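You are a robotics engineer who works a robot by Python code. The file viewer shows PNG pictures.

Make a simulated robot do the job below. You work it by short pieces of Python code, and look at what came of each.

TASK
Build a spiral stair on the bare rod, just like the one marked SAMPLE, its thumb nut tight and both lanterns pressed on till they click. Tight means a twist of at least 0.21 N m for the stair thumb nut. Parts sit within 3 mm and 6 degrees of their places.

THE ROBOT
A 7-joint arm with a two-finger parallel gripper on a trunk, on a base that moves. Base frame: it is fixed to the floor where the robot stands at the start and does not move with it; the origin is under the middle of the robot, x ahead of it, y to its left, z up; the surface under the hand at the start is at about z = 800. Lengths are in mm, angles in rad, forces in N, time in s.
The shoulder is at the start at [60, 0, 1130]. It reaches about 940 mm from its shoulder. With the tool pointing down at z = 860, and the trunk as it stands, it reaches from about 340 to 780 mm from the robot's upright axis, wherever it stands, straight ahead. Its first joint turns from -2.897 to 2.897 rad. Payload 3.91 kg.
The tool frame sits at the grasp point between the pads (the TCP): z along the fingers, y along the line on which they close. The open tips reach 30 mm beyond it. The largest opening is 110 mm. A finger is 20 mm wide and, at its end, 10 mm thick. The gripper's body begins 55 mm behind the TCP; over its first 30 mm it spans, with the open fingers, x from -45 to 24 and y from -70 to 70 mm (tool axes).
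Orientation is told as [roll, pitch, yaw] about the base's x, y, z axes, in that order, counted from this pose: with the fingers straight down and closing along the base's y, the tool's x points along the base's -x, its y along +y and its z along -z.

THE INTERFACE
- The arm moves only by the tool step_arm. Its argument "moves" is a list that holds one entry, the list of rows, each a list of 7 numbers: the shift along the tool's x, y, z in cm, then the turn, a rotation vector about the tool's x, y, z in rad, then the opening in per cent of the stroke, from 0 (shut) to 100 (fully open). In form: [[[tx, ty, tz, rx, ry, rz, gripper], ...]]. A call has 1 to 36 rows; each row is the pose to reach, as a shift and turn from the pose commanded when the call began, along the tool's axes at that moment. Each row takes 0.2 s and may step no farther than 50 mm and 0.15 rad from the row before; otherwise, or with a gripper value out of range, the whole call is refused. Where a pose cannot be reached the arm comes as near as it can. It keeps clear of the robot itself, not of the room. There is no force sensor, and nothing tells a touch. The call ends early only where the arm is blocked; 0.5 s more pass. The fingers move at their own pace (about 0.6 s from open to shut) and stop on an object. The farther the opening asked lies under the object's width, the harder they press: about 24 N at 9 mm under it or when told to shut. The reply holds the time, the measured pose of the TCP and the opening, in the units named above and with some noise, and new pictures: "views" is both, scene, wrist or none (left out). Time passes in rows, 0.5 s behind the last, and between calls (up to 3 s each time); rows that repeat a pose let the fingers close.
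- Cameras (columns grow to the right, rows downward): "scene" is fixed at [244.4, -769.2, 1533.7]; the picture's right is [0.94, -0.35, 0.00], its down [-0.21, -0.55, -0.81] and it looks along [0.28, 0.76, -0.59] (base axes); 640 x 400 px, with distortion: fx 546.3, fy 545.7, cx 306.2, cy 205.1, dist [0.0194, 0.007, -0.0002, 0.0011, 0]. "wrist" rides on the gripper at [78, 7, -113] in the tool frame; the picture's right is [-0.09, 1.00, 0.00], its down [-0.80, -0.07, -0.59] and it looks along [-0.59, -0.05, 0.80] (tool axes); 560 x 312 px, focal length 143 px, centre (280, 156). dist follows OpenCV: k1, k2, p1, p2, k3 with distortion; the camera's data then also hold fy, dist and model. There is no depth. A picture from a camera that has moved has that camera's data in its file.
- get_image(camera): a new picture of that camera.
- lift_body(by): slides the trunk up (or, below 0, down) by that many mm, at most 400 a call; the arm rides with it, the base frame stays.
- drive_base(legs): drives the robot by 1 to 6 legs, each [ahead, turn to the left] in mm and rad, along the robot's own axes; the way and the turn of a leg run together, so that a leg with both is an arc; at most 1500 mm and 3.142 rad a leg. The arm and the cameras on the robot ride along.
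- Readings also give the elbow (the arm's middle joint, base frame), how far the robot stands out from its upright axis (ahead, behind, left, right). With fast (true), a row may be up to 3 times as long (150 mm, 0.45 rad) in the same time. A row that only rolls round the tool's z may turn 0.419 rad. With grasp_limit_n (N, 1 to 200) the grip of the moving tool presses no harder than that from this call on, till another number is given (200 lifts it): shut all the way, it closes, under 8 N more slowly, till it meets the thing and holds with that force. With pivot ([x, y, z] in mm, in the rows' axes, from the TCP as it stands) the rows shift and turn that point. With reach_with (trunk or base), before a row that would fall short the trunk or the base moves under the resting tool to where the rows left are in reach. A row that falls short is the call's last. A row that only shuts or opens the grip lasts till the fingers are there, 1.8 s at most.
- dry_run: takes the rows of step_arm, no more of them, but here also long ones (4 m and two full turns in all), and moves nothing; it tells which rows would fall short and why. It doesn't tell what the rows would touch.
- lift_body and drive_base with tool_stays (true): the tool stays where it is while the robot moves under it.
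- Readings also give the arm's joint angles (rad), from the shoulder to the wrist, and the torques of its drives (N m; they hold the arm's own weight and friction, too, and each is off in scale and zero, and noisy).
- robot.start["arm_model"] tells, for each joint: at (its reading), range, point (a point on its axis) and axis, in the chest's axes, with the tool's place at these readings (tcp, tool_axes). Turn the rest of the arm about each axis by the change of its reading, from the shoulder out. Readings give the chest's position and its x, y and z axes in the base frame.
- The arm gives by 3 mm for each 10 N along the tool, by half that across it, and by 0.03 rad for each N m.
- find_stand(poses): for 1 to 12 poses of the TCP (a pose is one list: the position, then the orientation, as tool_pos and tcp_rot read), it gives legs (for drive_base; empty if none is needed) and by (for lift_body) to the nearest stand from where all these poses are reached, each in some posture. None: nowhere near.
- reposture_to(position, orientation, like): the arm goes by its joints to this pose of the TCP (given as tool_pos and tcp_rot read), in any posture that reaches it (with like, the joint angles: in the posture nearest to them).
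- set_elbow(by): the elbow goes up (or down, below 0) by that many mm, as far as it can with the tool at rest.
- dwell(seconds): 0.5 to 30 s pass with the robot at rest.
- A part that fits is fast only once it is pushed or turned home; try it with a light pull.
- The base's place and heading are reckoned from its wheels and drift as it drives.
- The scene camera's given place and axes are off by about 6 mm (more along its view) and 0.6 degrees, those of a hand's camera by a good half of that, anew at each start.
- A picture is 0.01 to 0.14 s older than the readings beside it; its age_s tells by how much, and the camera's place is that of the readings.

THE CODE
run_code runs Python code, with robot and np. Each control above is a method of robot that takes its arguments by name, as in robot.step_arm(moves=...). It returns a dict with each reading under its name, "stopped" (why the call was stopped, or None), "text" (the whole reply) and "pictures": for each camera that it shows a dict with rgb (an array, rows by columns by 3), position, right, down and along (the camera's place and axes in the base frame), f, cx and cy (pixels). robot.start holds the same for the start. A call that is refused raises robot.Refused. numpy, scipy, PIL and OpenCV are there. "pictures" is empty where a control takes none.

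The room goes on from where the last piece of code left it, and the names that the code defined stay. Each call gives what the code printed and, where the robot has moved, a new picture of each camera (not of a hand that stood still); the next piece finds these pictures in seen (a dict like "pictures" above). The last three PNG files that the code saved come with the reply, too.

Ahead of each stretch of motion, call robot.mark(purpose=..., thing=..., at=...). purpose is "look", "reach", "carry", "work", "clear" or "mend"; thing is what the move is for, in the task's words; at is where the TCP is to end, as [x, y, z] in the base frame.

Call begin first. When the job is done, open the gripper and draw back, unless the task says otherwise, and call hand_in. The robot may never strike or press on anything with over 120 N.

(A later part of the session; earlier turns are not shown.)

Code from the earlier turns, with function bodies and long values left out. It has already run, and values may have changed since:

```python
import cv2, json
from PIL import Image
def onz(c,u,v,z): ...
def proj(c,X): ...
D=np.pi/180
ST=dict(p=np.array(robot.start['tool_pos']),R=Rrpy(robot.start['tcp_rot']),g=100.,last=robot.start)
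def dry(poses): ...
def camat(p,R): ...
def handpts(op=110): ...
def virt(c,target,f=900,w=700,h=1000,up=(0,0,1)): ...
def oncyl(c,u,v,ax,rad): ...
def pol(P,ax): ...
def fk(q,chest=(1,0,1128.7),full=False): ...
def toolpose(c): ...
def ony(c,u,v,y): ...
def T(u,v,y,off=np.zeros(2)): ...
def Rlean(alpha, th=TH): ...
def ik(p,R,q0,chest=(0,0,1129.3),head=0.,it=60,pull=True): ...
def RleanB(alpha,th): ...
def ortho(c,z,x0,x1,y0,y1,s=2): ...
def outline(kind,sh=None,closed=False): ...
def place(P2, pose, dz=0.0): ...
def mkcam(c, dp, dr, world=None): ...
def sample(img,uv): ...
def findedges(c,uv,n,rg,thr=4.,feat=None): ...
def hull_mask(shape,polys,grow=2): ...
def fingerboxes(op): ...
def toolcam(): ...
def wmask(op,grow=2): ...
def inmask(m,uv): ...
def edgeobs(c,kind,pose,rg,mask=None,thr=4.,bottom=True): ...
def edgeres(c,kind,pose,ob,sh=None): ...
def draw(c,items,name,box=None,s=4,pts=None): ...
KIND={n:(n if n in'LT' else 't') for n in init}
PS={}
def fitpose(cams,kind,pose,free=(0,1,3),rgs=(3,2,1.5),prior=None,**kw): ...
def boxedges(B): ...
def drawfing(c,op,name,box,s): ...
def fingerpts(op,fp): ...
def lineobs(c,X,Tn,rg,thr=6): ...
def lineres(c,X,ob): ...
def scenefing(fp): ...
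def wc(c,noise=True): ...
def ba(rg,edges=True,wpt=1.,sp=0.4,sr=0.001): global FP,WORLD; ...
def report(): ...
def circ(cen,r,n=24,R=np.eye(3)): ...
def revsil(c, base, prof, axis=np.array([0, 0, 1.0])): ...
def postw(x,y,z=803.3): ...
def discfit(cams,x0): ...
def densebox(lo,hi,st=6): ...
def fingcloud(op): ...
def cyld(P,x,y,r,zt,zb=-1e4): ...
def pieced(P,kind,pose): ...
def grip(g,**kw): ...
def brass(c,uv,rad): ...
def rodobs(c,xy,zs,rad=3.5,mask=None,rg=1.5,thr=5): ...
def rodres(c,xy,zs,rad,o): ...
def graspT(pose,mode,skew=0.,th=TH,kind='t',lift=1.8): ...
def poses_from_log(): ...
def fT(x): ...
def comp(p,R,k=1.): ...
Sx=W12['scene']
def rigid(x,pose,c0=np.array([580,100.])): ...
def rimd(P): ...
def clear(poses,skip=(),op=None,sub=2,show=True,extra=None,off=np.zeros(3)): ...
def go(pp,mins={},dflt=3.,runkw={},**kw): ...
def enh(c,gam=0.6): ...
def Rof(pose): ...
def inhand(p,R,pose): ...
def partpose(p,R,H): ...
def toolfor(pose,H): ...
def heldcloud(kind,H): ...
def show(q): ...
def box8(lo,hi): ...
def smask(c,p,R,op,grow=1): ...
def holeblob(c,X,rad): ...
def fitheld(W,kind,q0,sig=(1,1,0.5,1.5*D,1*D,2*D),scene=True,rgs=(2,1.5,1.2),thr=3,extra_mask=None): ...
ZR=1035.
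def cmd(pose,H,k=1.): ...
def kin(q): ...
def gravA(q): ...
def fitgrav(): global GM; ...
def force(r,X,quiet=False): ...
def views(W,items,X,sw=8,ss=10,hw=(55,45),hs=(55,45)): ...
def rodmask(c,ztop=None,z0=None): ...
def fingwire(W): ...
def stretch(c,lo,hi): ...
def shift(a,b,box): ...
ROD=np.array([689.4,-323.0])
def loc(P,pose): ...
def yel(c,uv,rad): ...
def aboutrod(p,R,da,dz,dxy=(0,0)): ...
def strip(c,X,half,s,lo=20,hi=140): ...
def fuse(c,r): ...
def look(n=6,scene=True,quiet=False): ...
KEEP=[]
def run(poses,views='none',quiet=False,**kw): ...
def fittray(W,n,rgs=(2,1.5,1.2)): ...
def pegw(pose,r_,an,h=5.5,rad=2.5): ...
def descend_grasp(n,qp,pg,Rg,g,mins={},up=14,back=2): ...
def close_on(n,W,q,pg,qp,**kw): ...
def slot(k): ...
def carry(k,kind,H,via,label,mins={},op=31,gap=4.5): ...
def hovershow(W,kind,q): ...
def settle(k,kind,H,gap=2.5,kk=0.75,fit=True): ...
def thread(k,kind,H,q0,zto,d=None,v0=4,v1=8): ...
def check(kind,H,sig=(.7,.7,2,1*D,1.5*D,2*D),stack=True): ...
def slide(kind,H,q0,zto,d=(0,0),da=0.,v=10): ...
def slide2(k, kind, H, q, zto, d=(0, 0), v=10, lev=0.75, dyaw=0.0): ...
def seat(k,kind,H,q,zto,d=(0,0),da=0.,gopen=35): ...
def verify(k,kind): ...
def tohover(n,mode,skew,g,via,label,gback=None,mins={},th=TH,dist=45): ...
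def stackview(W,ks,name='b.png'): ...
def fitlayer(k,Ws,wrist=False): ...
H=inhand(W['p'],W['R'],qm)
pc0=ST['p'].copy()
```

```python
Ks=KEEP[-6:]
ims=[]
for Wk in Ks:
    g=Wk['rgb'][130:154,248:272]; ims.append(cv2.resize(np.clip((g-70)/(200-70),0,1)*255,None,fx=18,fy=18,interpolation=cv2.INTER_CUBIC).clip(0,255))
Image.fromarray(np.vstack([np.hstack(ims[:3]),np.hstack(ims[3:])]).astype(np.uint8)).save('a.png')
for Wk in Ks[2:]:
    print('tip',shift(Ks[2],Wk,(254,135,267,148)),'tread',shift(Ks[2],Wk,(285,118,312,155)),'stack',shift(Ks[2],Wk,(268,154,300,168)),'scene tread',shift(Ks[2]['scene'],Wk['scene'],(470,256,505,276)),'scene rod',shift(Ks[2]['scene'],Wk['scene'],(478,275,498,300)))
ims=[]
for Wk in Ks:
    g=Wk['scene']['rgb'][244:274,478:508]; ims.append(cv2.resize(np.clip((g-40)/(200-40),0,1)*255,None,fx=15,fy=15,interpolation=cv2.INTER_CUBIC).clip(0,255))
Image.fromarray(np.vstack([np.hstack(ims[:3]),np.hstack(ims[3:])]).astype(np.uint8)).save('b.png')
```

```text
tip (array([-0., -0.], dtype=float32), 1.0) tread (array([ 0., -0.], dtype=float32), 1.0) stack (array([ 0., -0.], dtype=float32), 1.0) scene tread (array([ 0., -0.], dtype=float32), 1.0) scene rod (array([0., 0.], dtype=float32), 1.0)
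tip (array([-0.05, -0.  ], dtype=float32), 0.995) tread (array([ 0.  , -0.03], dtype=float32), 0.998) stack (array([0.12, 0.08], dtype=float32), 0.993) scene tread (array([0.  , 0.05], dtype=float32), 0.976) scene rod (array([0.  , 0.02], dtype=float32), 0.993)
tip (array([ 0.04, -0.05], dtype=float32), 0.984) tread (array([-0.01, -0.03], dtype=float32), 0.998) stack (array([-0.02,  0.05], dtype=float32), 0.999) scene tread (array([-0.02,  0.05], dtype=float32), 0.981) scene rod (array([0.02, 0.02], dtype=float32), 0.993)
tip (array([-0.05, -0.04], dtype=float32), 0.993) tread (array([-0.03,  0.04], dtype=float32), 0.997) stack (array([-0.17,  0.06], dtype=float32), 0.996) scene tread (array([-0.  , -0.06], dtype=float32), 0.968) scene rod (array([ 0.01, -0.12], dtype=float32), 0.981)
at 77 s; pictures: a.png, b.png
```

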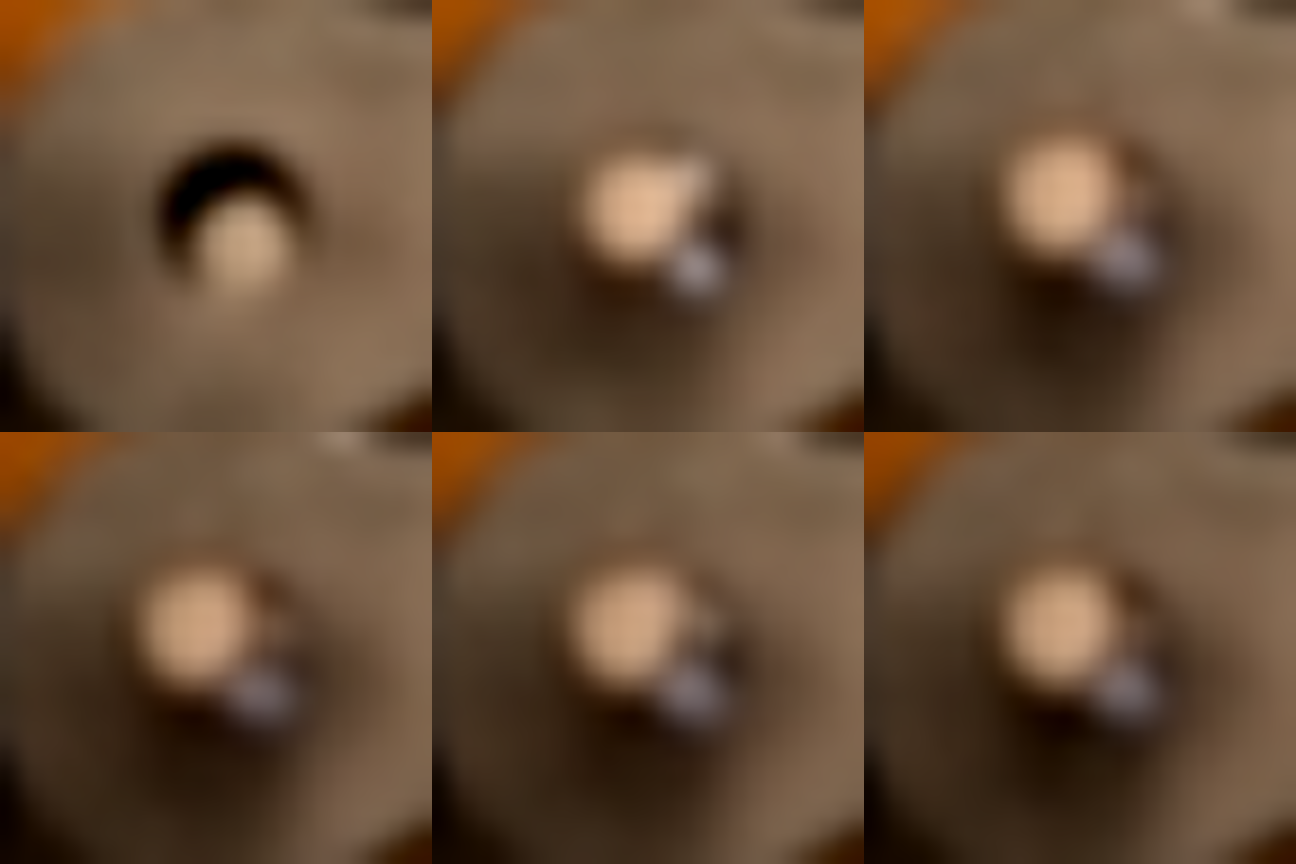

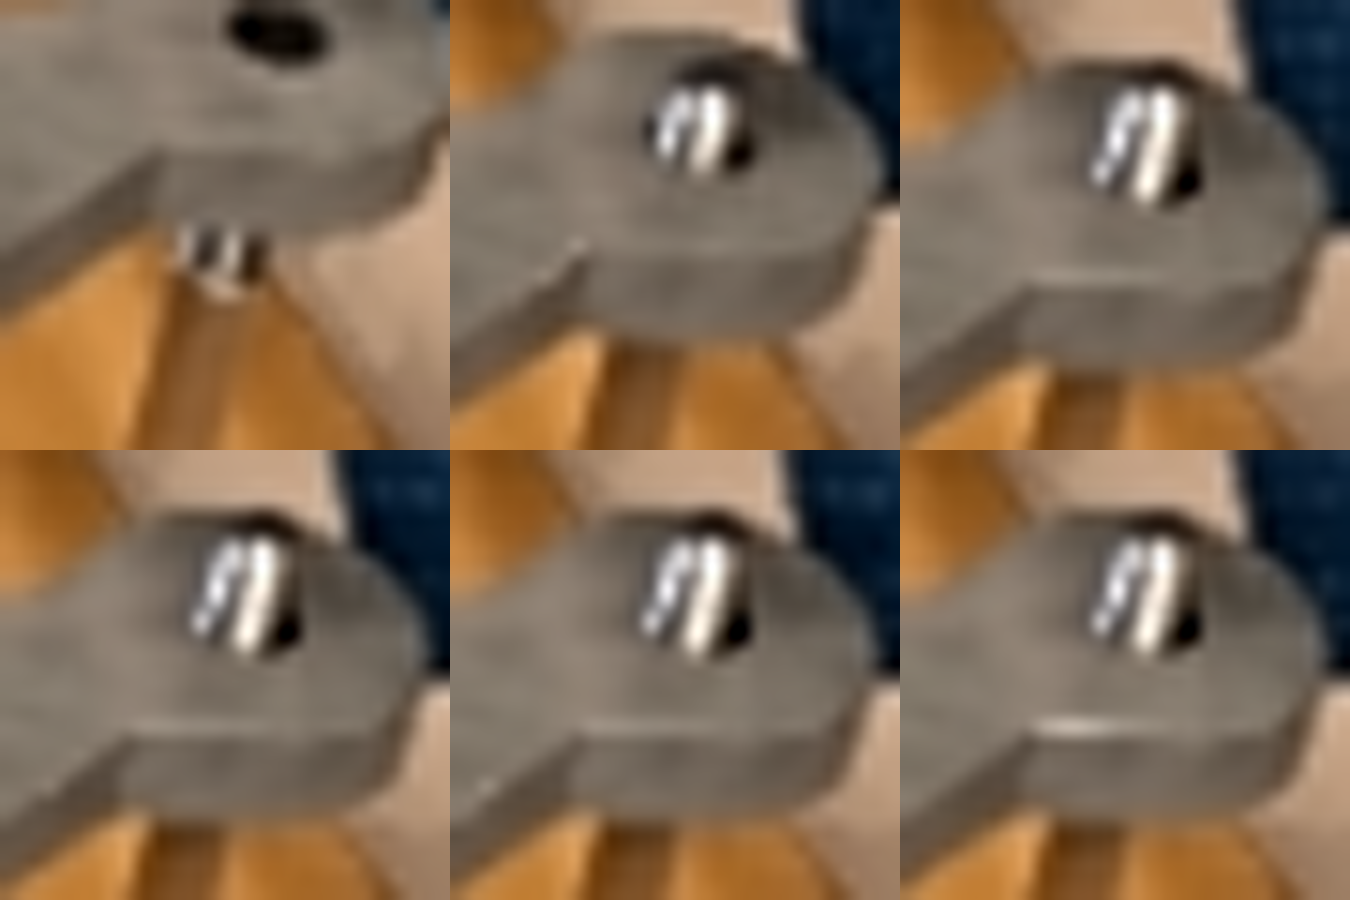

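```python
r=run([(pc0+[0.3,1.0,5.5],ST['R'],0),(pc0+[0,0.9,8.0],ST['R'],0),(pc0+[0,0.9,7.5],ST['R'],0),(pc0+[0,0.9,5],ST['R'],0),(pc0+[0,0.9,2.0],ST['R'],0)]); W,q0,q,F=check('t',H)
print('tip',shift(Ks[2],W,(254,135,267,148)))
```

```text
t 78.1 open 75.7 q [-0.34  0.9  -0.73  1.45 -0.24  0.78 -1.62] chest z 1129.1
at [ 667.49 -307.55 1042.88] err [0.33 1.49 3.68] [-0.01 -0.27  0.06]
by H [ 689.36 -321.99 1024.09  175.58    0.3     0.28] off rod [-0.04  1.01]
F on hand [-0.2 -0.2  3.3] dtau [-0.5   2.25  0.9   1.19  0.25  0.02 -0.04]
fit [ 689.3  -322.22 1023.58  175.23    0.71   -0.1 ] d [-0.06 -0.22 -0.52 -0.36  0.41 -0.38] sd [0.16 0.14 0.27 0.23 0.63 0.49] [29, 63] 0.56
tip (array([-0.33, -1.01], dtype=float32), 0.897)
at 78 s; pictures: scene, wrist
```

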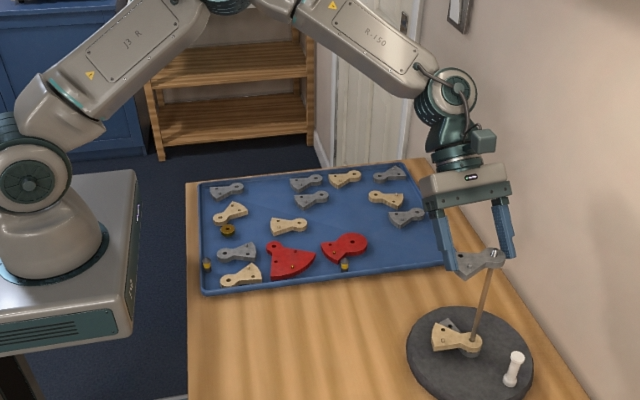

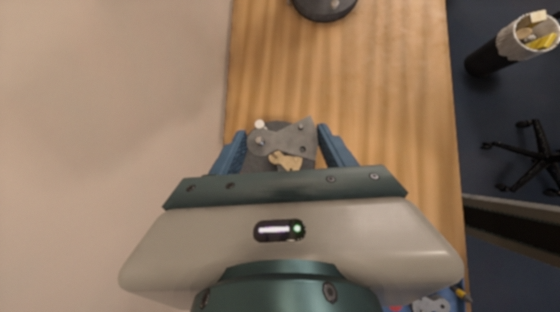

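```python
def tipblob(c,uv,rad=5.0):
    im=c['rgb']; g=im[...,0]-0.5*im[...,2]; V,U=np.mgrid[:g.shape[0],:g.shape[1]]+.5; uv=np.array(uv,float)
    for k in range(5):
        d=np.hypot(U-uv[0],V-uv[1]); top=g[d<1.5].mean(); bg=np.median(g[(d>rad)&(d<rad+1.5)])
        w=np.clip((g-bg)/(top-bg)-0.35,0,0.4)*(d<rad); uv=np.array([(w*U).sum(),(w*V).sum()])/w.sum()
    return uv,np.sqrt((w/0.4).sum()/np.pi)
for Wk in KEEP[-7:]:
    cw=wc(Wk); qq=partpose(Wk['p'],Wk['R'],H)
    qw,e,n=fitpose([(cw,wmask(Wk['op'],1))],'t',qq,free=(0,1,3),rgs=(1.5,1.2),thr=3)
    uv,rad=tipblob(cw,proj(cw,np.r_[qq[:2],ZR])[0])
    cs=wc(Wk['scene']); qs,e,n=fitpose([(cs,smask(cs,Wk['p'],Wk['R'],Wk['op'])|rodmask(cs,z0=qq[2]))],'t',qq,free=(0,1,3),rgs=(1.5,1.2),thr=3)
    print(round(qq[2],1),'hub',qw[:2].round(2),'hub-tip',[(qw[:2]-onz(cw,*uv,z)[:2]).round(2) for z in(1034,1035.5)],'rad px',round(rad,2),'scene lateral',round((qs[:2]-ROD)@[.707,-.707],2))
ims=[]
for Wk in KEEP[-2:]:
    g=Wk['scene']['rgb'][244:274,478:508]; a=cv2.resize(np.clip((g-40)/(200-40),0,1)*255,None,fx=16,fy=16,interpolation=cv2.INTER_CUBIC).clip(0,255)
    g=Wk['rgb'][130:154,248:272]; ims.append(np.vstack([a,cv2.resize(np.clip((g-70)/(200-70),0,1)*255,None,fx=20,fy=20,interpolation=cv2.INTER_CUBIC).clip(0,255)]))
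Image.fromarray(np.hstack(ims).astype(np.uint8)).save('a.png')
```

```text
1041.1 hub [ 688.98 -323.82] hub-tip [array([-0.47, -0.89]), array([-0.23, -1.19])] rad px 2.17 scene lateral -0.18
1028.1 hub [ 688.45 -323.58] hub-tip [array([-0.2 , -0.11]), array([ 0.06, -0.45])] rad px 2.71 scene lateral 0.57
1024.0 hub [ 689.14 -323.47] hub-tip [array([-0.11, -0.4 ]), array([ 0.17, -0.76])] rad px 2.79 scene lateral 0.61
1024.4 hub [ 688.67 -323.76] hub-tip [array([-0.27, -0.29]), array([ 0.01, -0.65])] rad px 2.78 scene lateral 0.65
1024.4 hub [ 689.24 -323.96] hub-tip [array([-0.07, -0.31]), array([ 0.2 , -0.67])] rad px 2.82 scene lateral 0.67
1024.1 hub [ 689.12 -323.07] hub-tip [array([-0.16, -0.23]), array([ 0.11, -0.59])] rad px 2.79 scene lateral 0.71
1024.1 hub [ 689.28 -322.25] hub-tip [array([-0.27,  0.98]), array([0.01, 0.61])] rad px 2.83 scene lateral -0.5
at 78 s; pictures: a.png
```

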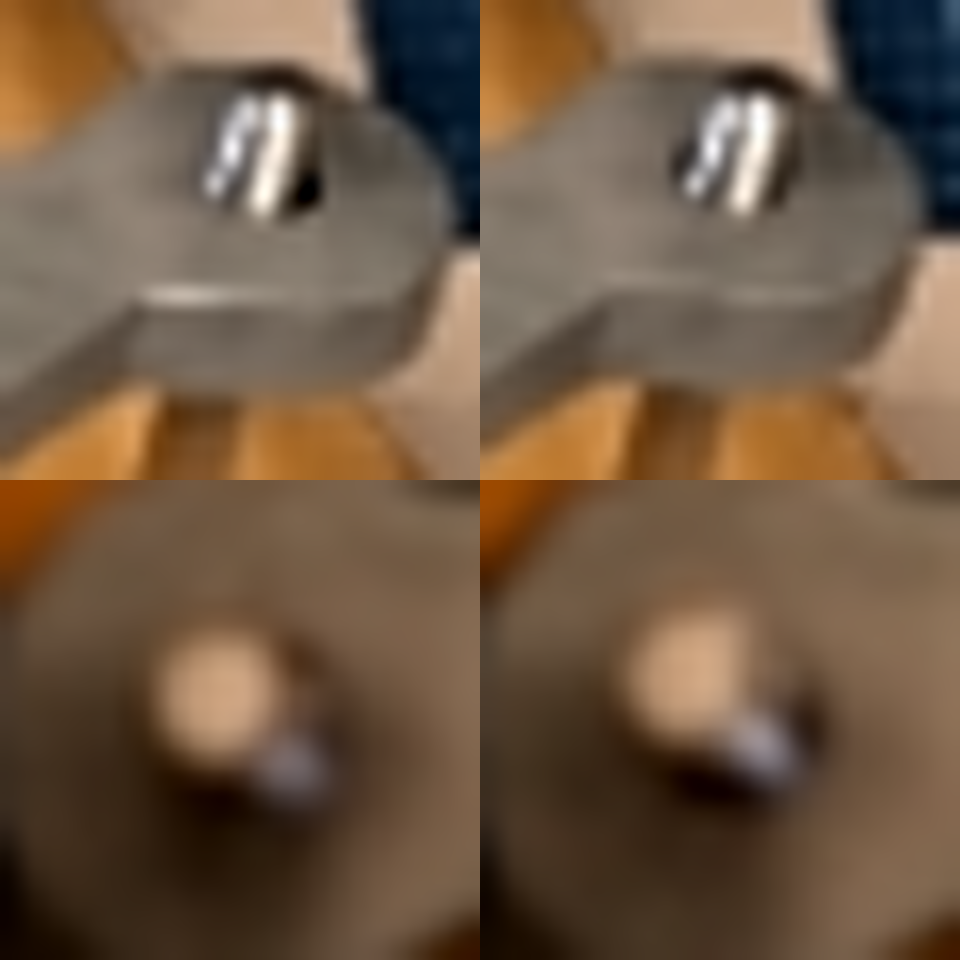

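```python
r=run([(pc0+[0.05,0.5,5.5],ST['R'],0),(pc0+[0.05,0.3,8.0],ST['R'],0),(pc0+[0.05,0.3,7.5],ST['R'],0),(pc0+[0.05,0.3,5],ST['R'],0),(pc0+[0.05,0.3,2.0],ST['R'],0)]); W,q0,q,F=check('t',H)
def hubtip(Wk,kind,H,zr=1035.):
    cw=wc(Wk); qq=partpose(Wk['p'],Wk['R'],H)
    qw,e,n=fitpose([(cw,wmask(Wk['op'],1))],kind,qq,free=(0,1,3),rgs=(1.5,1.2),thr=3)
    uv,rad=tipblob(cw,proj(cw,np.r_[qq[:2],ZR])[0]); d=qw[:2]-onz(cw,*uv,zr)[:2]
    cs=wc(Wk['scene']); qs,e,n=fitpose([(cs,smask(cs,Wk['p'],Wk['R'],Wk['op'])|rodmask(cs,z0=qq[2]))],kind,qq,free=(0,1,3),rgs=(1.5,1.2),thr=3)
    print('hub-tip',d.round(2),'rad',round(rad,2),'its lateral',round(d@[.707,-.707],2),'scene lateral',round((qs[:2]-ROD)@[.707,-.707],2),n); return d
hubtip(W,'t',H)
```

```text
t 79.4 open 75.7 q [-0.34  0.9  -0.73  1.45 -0.24  0.77 -1.62] chest z 1129.1
at [ 668.23 -308.7  1042.58] err [1.01 0.95 3.37] [-0.08 -0.42  0.14]
by H [ 690.17 -323.13 1023.86  175.66    0.35    0.43] off rod [ 0.77 -0.13]
F on hand [ 2.7 -1.9  4.2] dtau [-0.28  2.48  1.69  2.5   0.49  0.74 -0.11]
fit [ 690.17 -323.36 1023.6   175.21    1.09    0.15] d [-0.   -0.23 -0.26 -0.45  0.74 -0.29] sd [0.16 0.14 0.28 0.23 0.66 0.51] [28, 63] 0.58
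hub-tip [ 0.79 -0.81] rad 2.87 its lateral 1.13 scene lateral 0.86 64
at 79 s; pictures: scene, wrist
```

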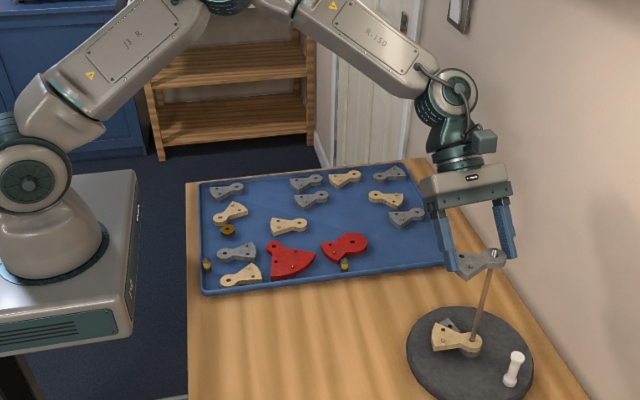

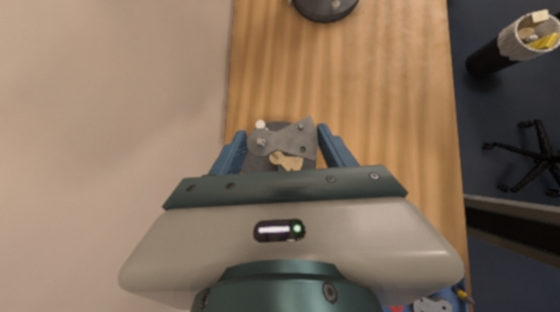

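```python
pc1=ST['p'].copy(); u=np.array([-0.707,0.707,0])
r=run([(pc1+u*s_+[0,0,z_],ST['R'],0) for s_,z_ in[(0.5,0.5),(1.0,0.7),(1.5,0.7),(2.0,0.7)]]); W,q0,q,F=check('t',H); e=hubtip(W,'t',H)
```

```text
t 80.2 open 75.7 q [-0.34  0.89 -0.73  1.46 -0.24  0.77 -1.62] chest z 1129.0
at [ 666.72 -309.39 1042.82] err [ 0.92 -1.16  2.91] [-0.08 -0.46  0.16]
by H [ 688.68 -323.81 1024.12  175.68    0.34    0.48] off rod [-0.72 -0.81]
F on hand [ 3.  -1.6  4.2] dtau [ 0.38  2.11  1.58  1.93  0.5   0.85 -0.17]
fit [ 688.74 -323.96 1024.75  175.07    0.77    0.67] d [ 0.06 -0.14  0.64 -0.6   0.42  0.19] sd [0.17 0.15 0.29 0.24 0.68 0.55] [29, 58] 0.65
hub-tip [ 0.32 -0.21] rad 2.9 its lateral 0.38 scene lateral 0.39 63
at 80 s; pictures: scene, wrist
```

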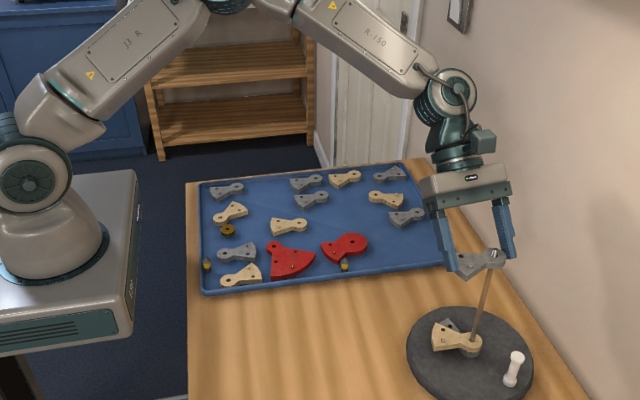

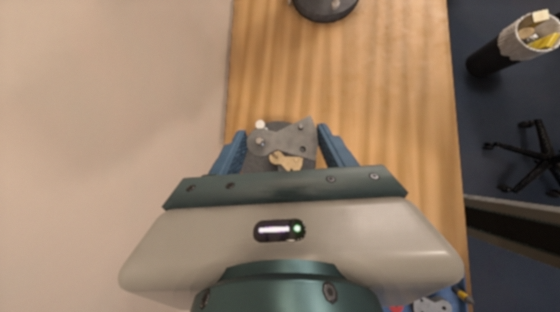

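```python
pc1=ST['p'].copy(); u=np.array([-0.8,0.6,0])
r=run([(pc1+u*s_,ST['R'],0) for s_ in(0.4,0.8,1.2)]); W,q0,q,F=check('t',H); e=hubtip(W,'t',H)
```

```text
t 81.2 open 75.7 q [-0.34  0.89 -0.73  1.46 -0.24  0.77 -1.61] chest z 1130.2
at [ 665.74 -307.31 1041.44] err [0.9  0.2  1.53] [-0.04 -0.4   0.24]
by H [ 687.69 -321.7  1022.7   175.76    0.32    0.41] off rod [-1.71  1.3 ]
F on hand [ 6.2 -3.3  0.4] dtau [ 0.02  0.54  0.46  2.71  0.21  1.39 -0.13]
fit [ 687.79 -322.05 1022.08  175.27    0.36   -0.2 ] d [ 0.1  -0.35 -0.62 -0.49  0.04 -0.6 ] sd [0.16 0.14 0.29 0.23 0.65 0.52] [30, 57] 0.68
hub-tip [-0.06  0.84] rad 2.78 its lateral -0.64 scene lateral -1.09 66
at 81 s; pictures: scene, wrist
```

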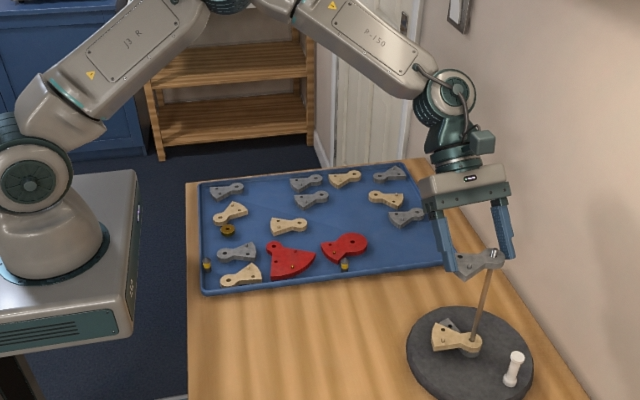

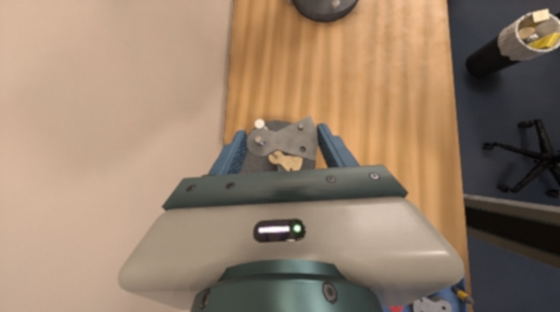

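```python
pc1=ST['p'].copy()
r=run([(pc1+[1.3,-0.9,-1],ST['R'],0),(pc1+[2.4,-1.7,-4],ST['R'],0),(pc1+[2.4,-1.7,-10],ST['R'],0),(pc1+[2.4,-1.7,-15],ST['R'],0)]); W,q0,q,F=check('t',H); e=hubtip(W,'t',H)
def baseshift(W): print('base shift px',[shift(Sx,W['scene'],b)[0].round(2).tolist() for b in[(500,346,530,392),(402,325,425,385),(425,375,460,399)]])
baseshift(KEEP[-2]); baseshift(W)
```

```text
t 82.4 open 75.7 q [-0.33  0.92 -0.72  1.46 -0.24  0.75 -1.6 ] chest z 1130.1
at [ 667.23 -308.54 1025.11] err [-0.01  0.67  0.2 ] [ 0.17 -0.12  0.19]
by H [ 689.09 -322.87 1006.22  175.71    0.13    0.11] off rod [-0.31  0.13]
F on hand [ 0.3  0.2 -0.7] dtau [ 0.21 -0.5  -0.16  0.29 -0.09  0.04  0.06]
fit [ 689.36 -322.85 1005.96  175.48    0.88    0.05] d [ 0.28  0.02 -0.25 -0.24  0.75 -0.06] sd [0.16 0.15 0.29 0.24 0.65 0.52] [25, 63] 0.51
hub-tip [0.14 0.28] rad 3.44 its lateral -0.1 scene lateral -0.08 64
base shift px [[-0.10999999940395355, -0.10000000149011612], [0.029999999329447746, -0.14000000059604645], [0.20000000298023224, 0.05999999865889549]]
base shift px [[-0.10000000149011612, -0.019999999552965164], [0.029999999329447746, -0.15000000596046448], [0.18000000715255737, 0.05000000074505806]]
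at 82 s; pictures: scene, wrist
```

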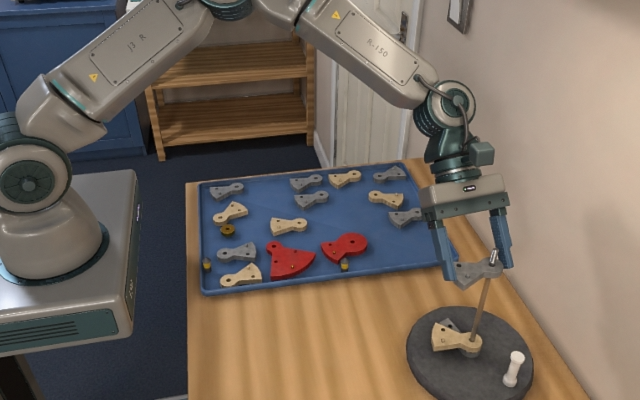

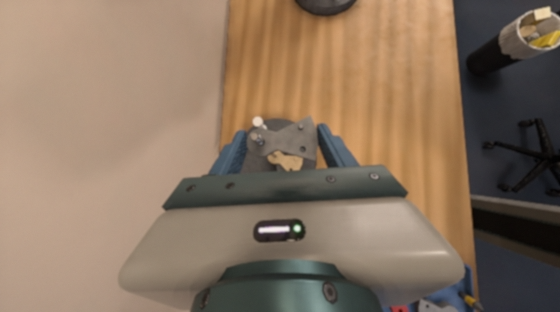

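```python
qm=q.copy(); qm[4:]=(q[4:]+q0[4:])/2; H=inhand(W['p'],W['R'],qm)
W,q0,q,F=slide2(3,'t',H,qm,864.5,d=(0.1,0),v=14,dyaw=0.4*D); views(W,[('t',q),('t',PS['t2'])]+pegw(PS['t2'],46,15),place(np.array([[23.,0]]),q)[0],hw=(55,40),sw=10,hs=(45,35),ss=12)
```

```text
clear {'t2': 10.6, 'rod': 10.6}
t 85.2 open 75.7 q [-0.3   1.17 -0.67  1.44 -0.21  0.58 -1.47] chest z 1130.1
at [ 667.04 -308.8   884.01] err [-0.15  0.82  0.46] [-0.19 -0.01 -0.1 ]
by H [ 689.21 -322.97  864.81  175.81    0.49   -0.06] off rod [-0.19  0.03]
F on hand [ 0.2 -0.3 -0.3] dtau [ 0.06 -0.6   0.01  0.16 -0.02 -0.01 -0.04]
fit [ 688.97 -323.35  864.68  175.59   -0.4    -1.15] d [-0.24 -0.38 -0.13 -0.22 -0.89 -1.09] sd [0.14 0.13 0.31 0.23 0.79 0.57] [28, 60] 0.43
at 85 s; pictures: scene, wrist, a.png, b.png
```

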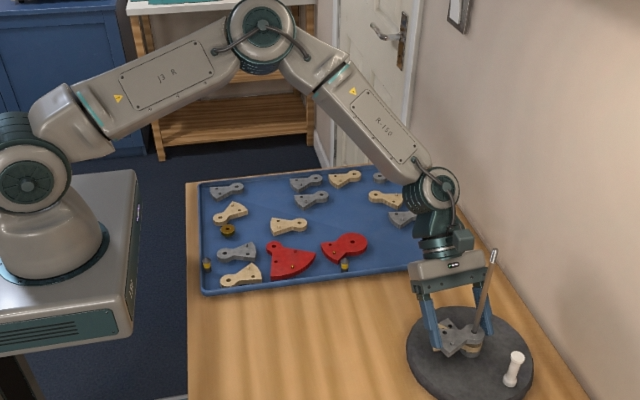

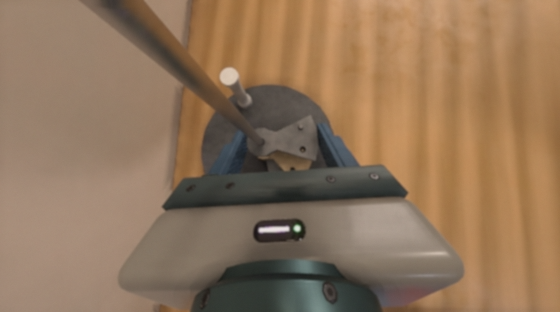

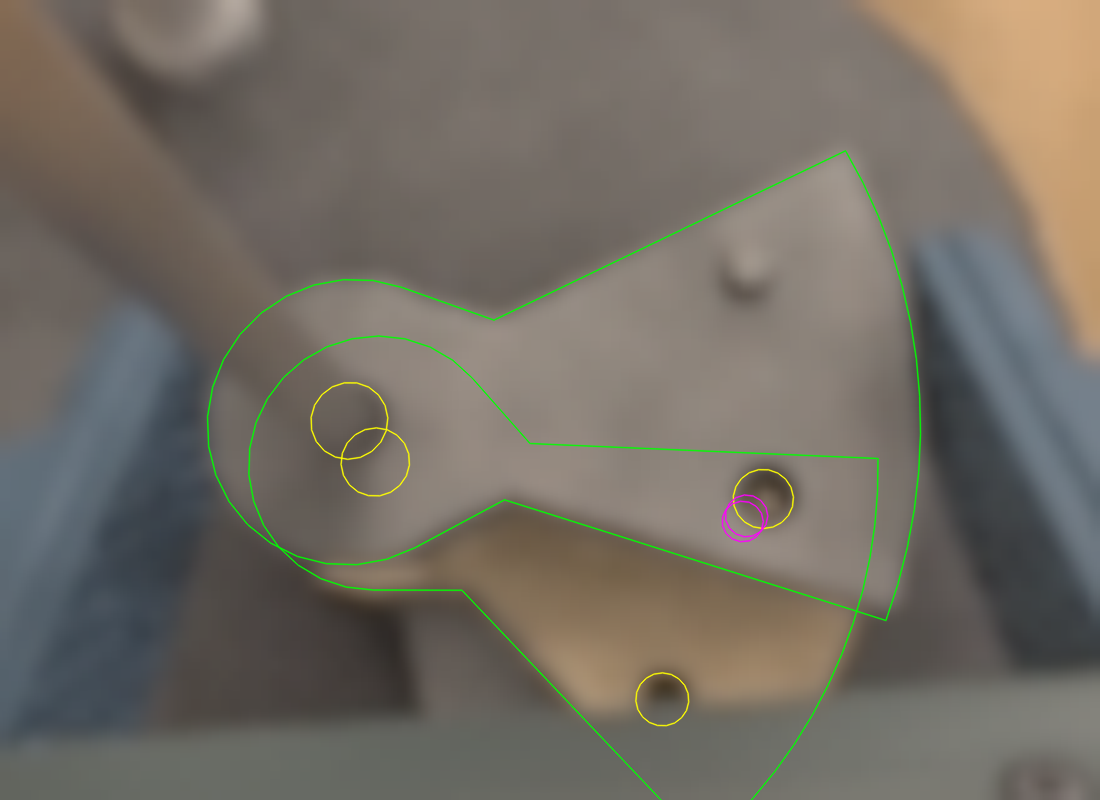

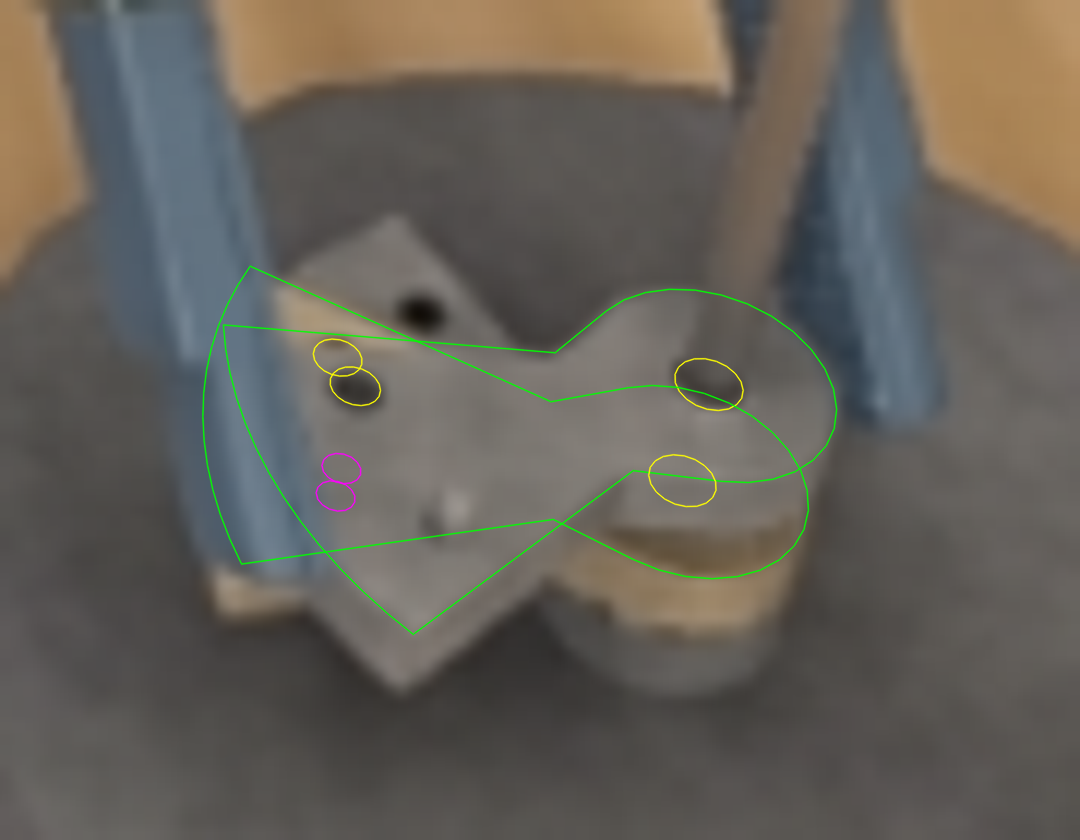

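```python
qm=(q+q0)/2; H=inhand(W['p'],W['R'],qm)
W,q=seat(3,'t',H,qm,855.7,da=0.6*D,gopen=80)
```

```text
t 86.7 open 75.7 q [-0.31  1.2  -0.69  1.44 -0.18  0.55 -1.49] chest z 1131.1
at [ 666.61 -308.84  874.34] err [-0.45  1.02 -0.16] [-0.01 -0.16  0.07]
by H [ 688.89 -322.84  855.09  176.46   -0.14   -0.47]
F on hand [ 0.7 -1.1 -1.2] dtau [-0.59 -0.35  0.01  0.33 -0.04  0.08  0.03]
t 87.4 open 88.0 q [-0.31  1.2  -0.69  1.44 -0.18  0.55 -1.49] chest z 1131.1
at [ 666.8  -308.34  874.21] err [-0.26  1.52 -0.29] [-0.01 -0.17  0.09]
fit [ 688.59 -322.92  855.1   175.87   -1.88   -1.17] d [-0.81  0.08 -1.9   0.17 -1.88 -0.17] sd [0.11 0.15 0.31 0.27 1.17 0.59] [42, 40] 0.68
SEAT: hub dz -0.9 hole dz 0.39 dyaw 0.17
at 87 s; pictures: scene, wrist, a.png, b.png
```

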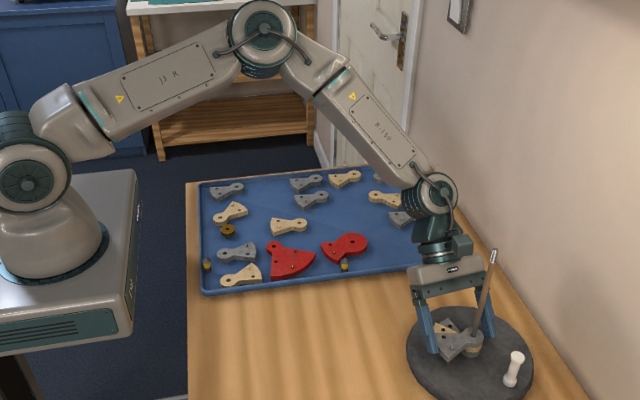

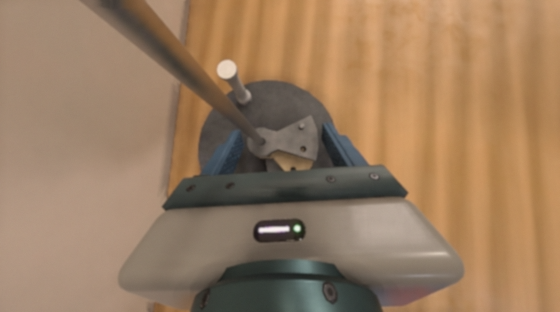

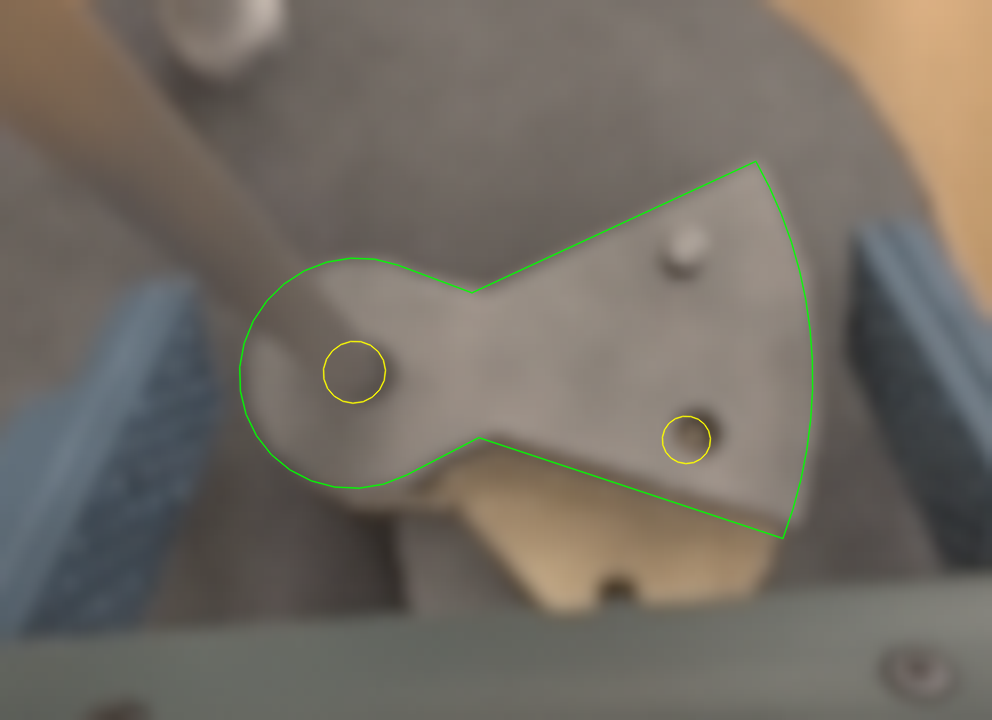

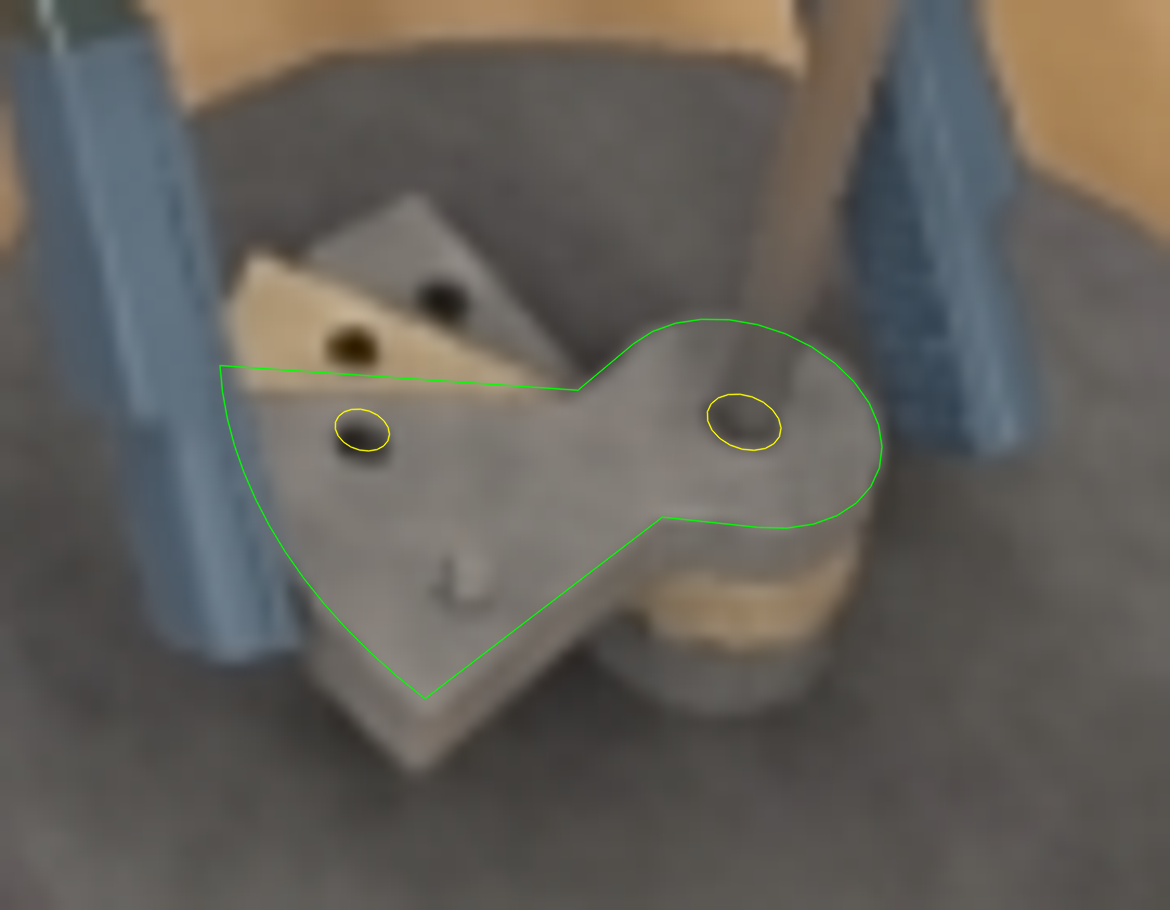

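```python
ZB=819.3; PS['t3']=slot(3); KIND['t3']='t'
W,qp=tohover('B10','LW',0,80,[([600,-120,930],Rlean(82),80)],'fourth tread (wood)')
stackview(W,[2,3]); PS['t3'],dev=fitlayer(3,[W])
pg,Rg=graspT(qp,'LW')
W,q=descend_grasp('B10',qp,pg,Rg,79)
if abs(W['p']-pg).max()<2.5:
    W,q,H=close_on('B10',W,q,pg,qp); draw(enh(wc(W),.75),[('t',q)],'a.png',(220,100,345,180),8)
```

```text
clear {'t3': 4.7, 't2': 5.7, 'rod': 12.8, 't1': 16.3}
t 90.9 open 88.0 q [-1.14  1.09 -0.64  1.7   0.04  1.   -0.87] chest z 1129.2
at [532.47 114.91 874.25] err [0.82 1.89 0.18] [-0.09 -0.08  0.14]
B10 [549.05  88.33 815.59 165.58] moved [-0.32 -1.48  0.    0.16] 0.13 44
scene: layer 3 dz 0.42 dyaw 1.67 0.26 78
layer 3 hub off [-0.07  0.4 ] dyaw 1.93 peg r 45.99 peg dev 1.42 0.22 78
clear {'floor': 1.7, 'B10': 4.5}
t 92.2 open 86.7 q [-1.11  1.16 -0.6   1.69  0.05  0.94 -0.85] chest z 1129.2
at [528.29 105.93 835.03] err [-0.81  1.52  0.83] [-0.21 -0.09  0.11]
off target [-1.64 -0.37  0.65]
B10 [549.08  88.87 815.59 165.54] moved [ 0.03  0.54  0.   -0.05] 0.23 41
centre by [ 1.34 -0.35 -0.65]
t 93.4 open 76.0 q [-1.11  1.16 -0.61  1.69  0.06  0.94 -0.86] chest z 1129.2
at [529.93 105.69 835.1 ] err [-0.51  1.63  1.56] [0.   0.02 0.11]
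fit [549.1   88.98 815.76 165.56   0.02  -0.05] d [ 0.01  0.11  0.17  0.02  0.02 -0.05] sd [0.14 0.14 0.19 0.24 0.2  0.2 ] [33] 0.54
H [ -4.52 -22.77  22.11] corner z 806.1
at 93 s; pictures: scene, wrist, b.png, a.png
```

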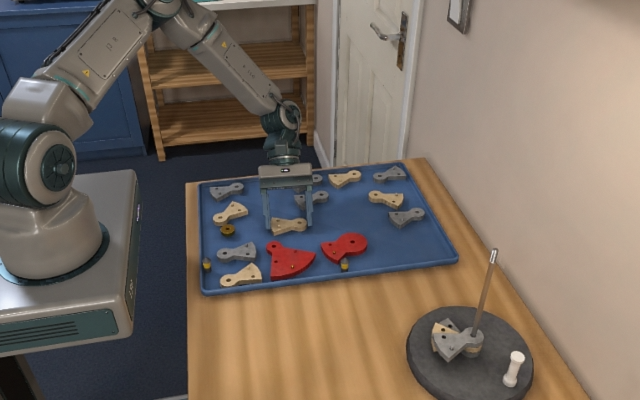

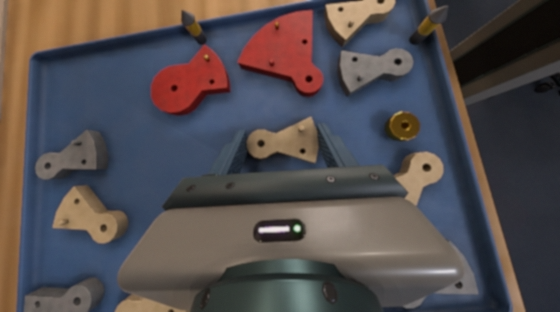

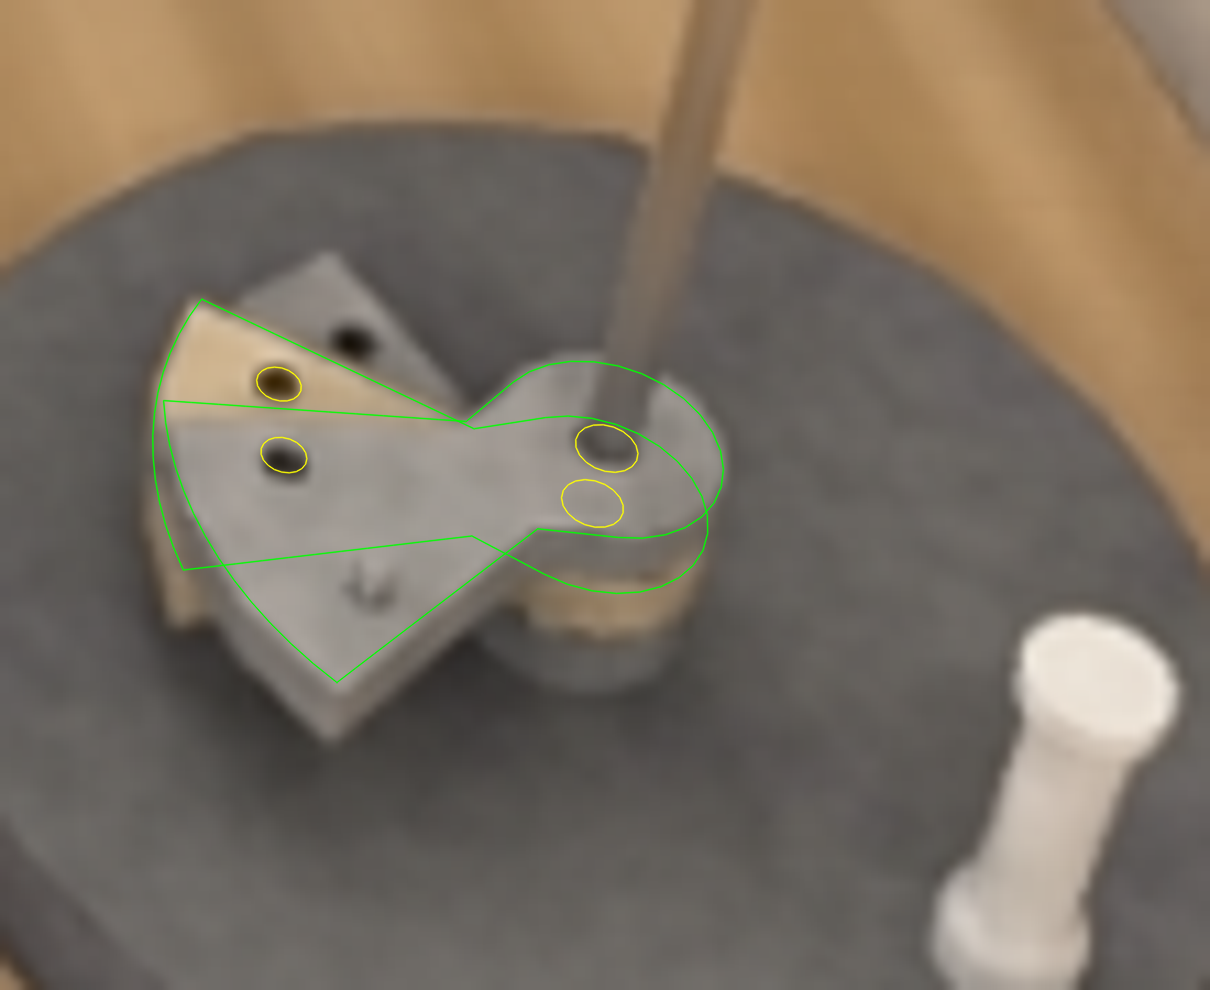

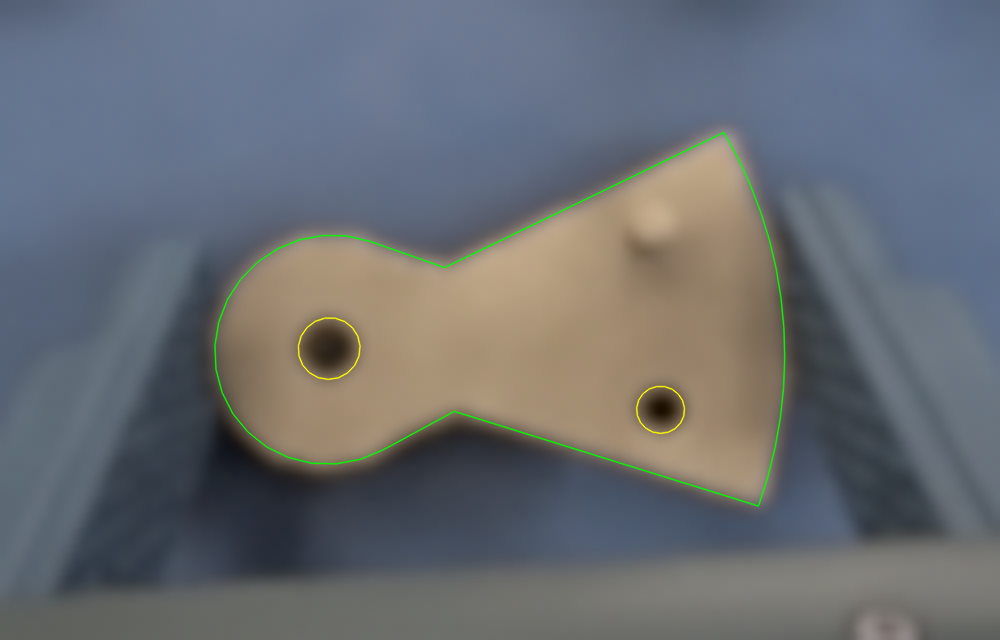

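```python
import inspect
EH=np.array([-0.2,1.0,0.8])
PS.pop('B10',None)
W,q0=carry(4,'t',H,[([560,10,960],ST['R'],0),([640,-200,1075],Rlean(105),0)],'fourth tread (wood)',op=76)
q,obs=fitheld(W,'t',q0); print('off rod H',(q0[:2]-ROD).round(2),'fit',(q[:2]-ROD).round(2)); hovershow(W,'t',q)
```

```text
held-rod 20.6 rows 17
clear {'floor': 3.9, 'rod': 12.7}
t 97.2 open 76.0 q [-0.24  0.67 -0.6   1.7  -0.43  0.35 -1.97] chest z 1130.8
at [ 663.71 -324.04 1070.75] err [-0.47 -0.46  0.53] [-0.04 -0.18  0.01]
by H [ 689.19 -324.47 1051.31  205.71    0.11    0.14]
fit [ 689.16 -324.23 1051.47  205.18    0.42   -0.03] d [-0.04  0.23  0.16 -0.53  0.3  -0.18] sd [0.17 0.12 0.25 0.25 0.75 0.61] [31, 38] 0.5
off rod H [-0.21 -1.47] fit [-0.24 -1.23]
at 97 s; pictures: scene, wrist, c.png, a.png, b.png
```

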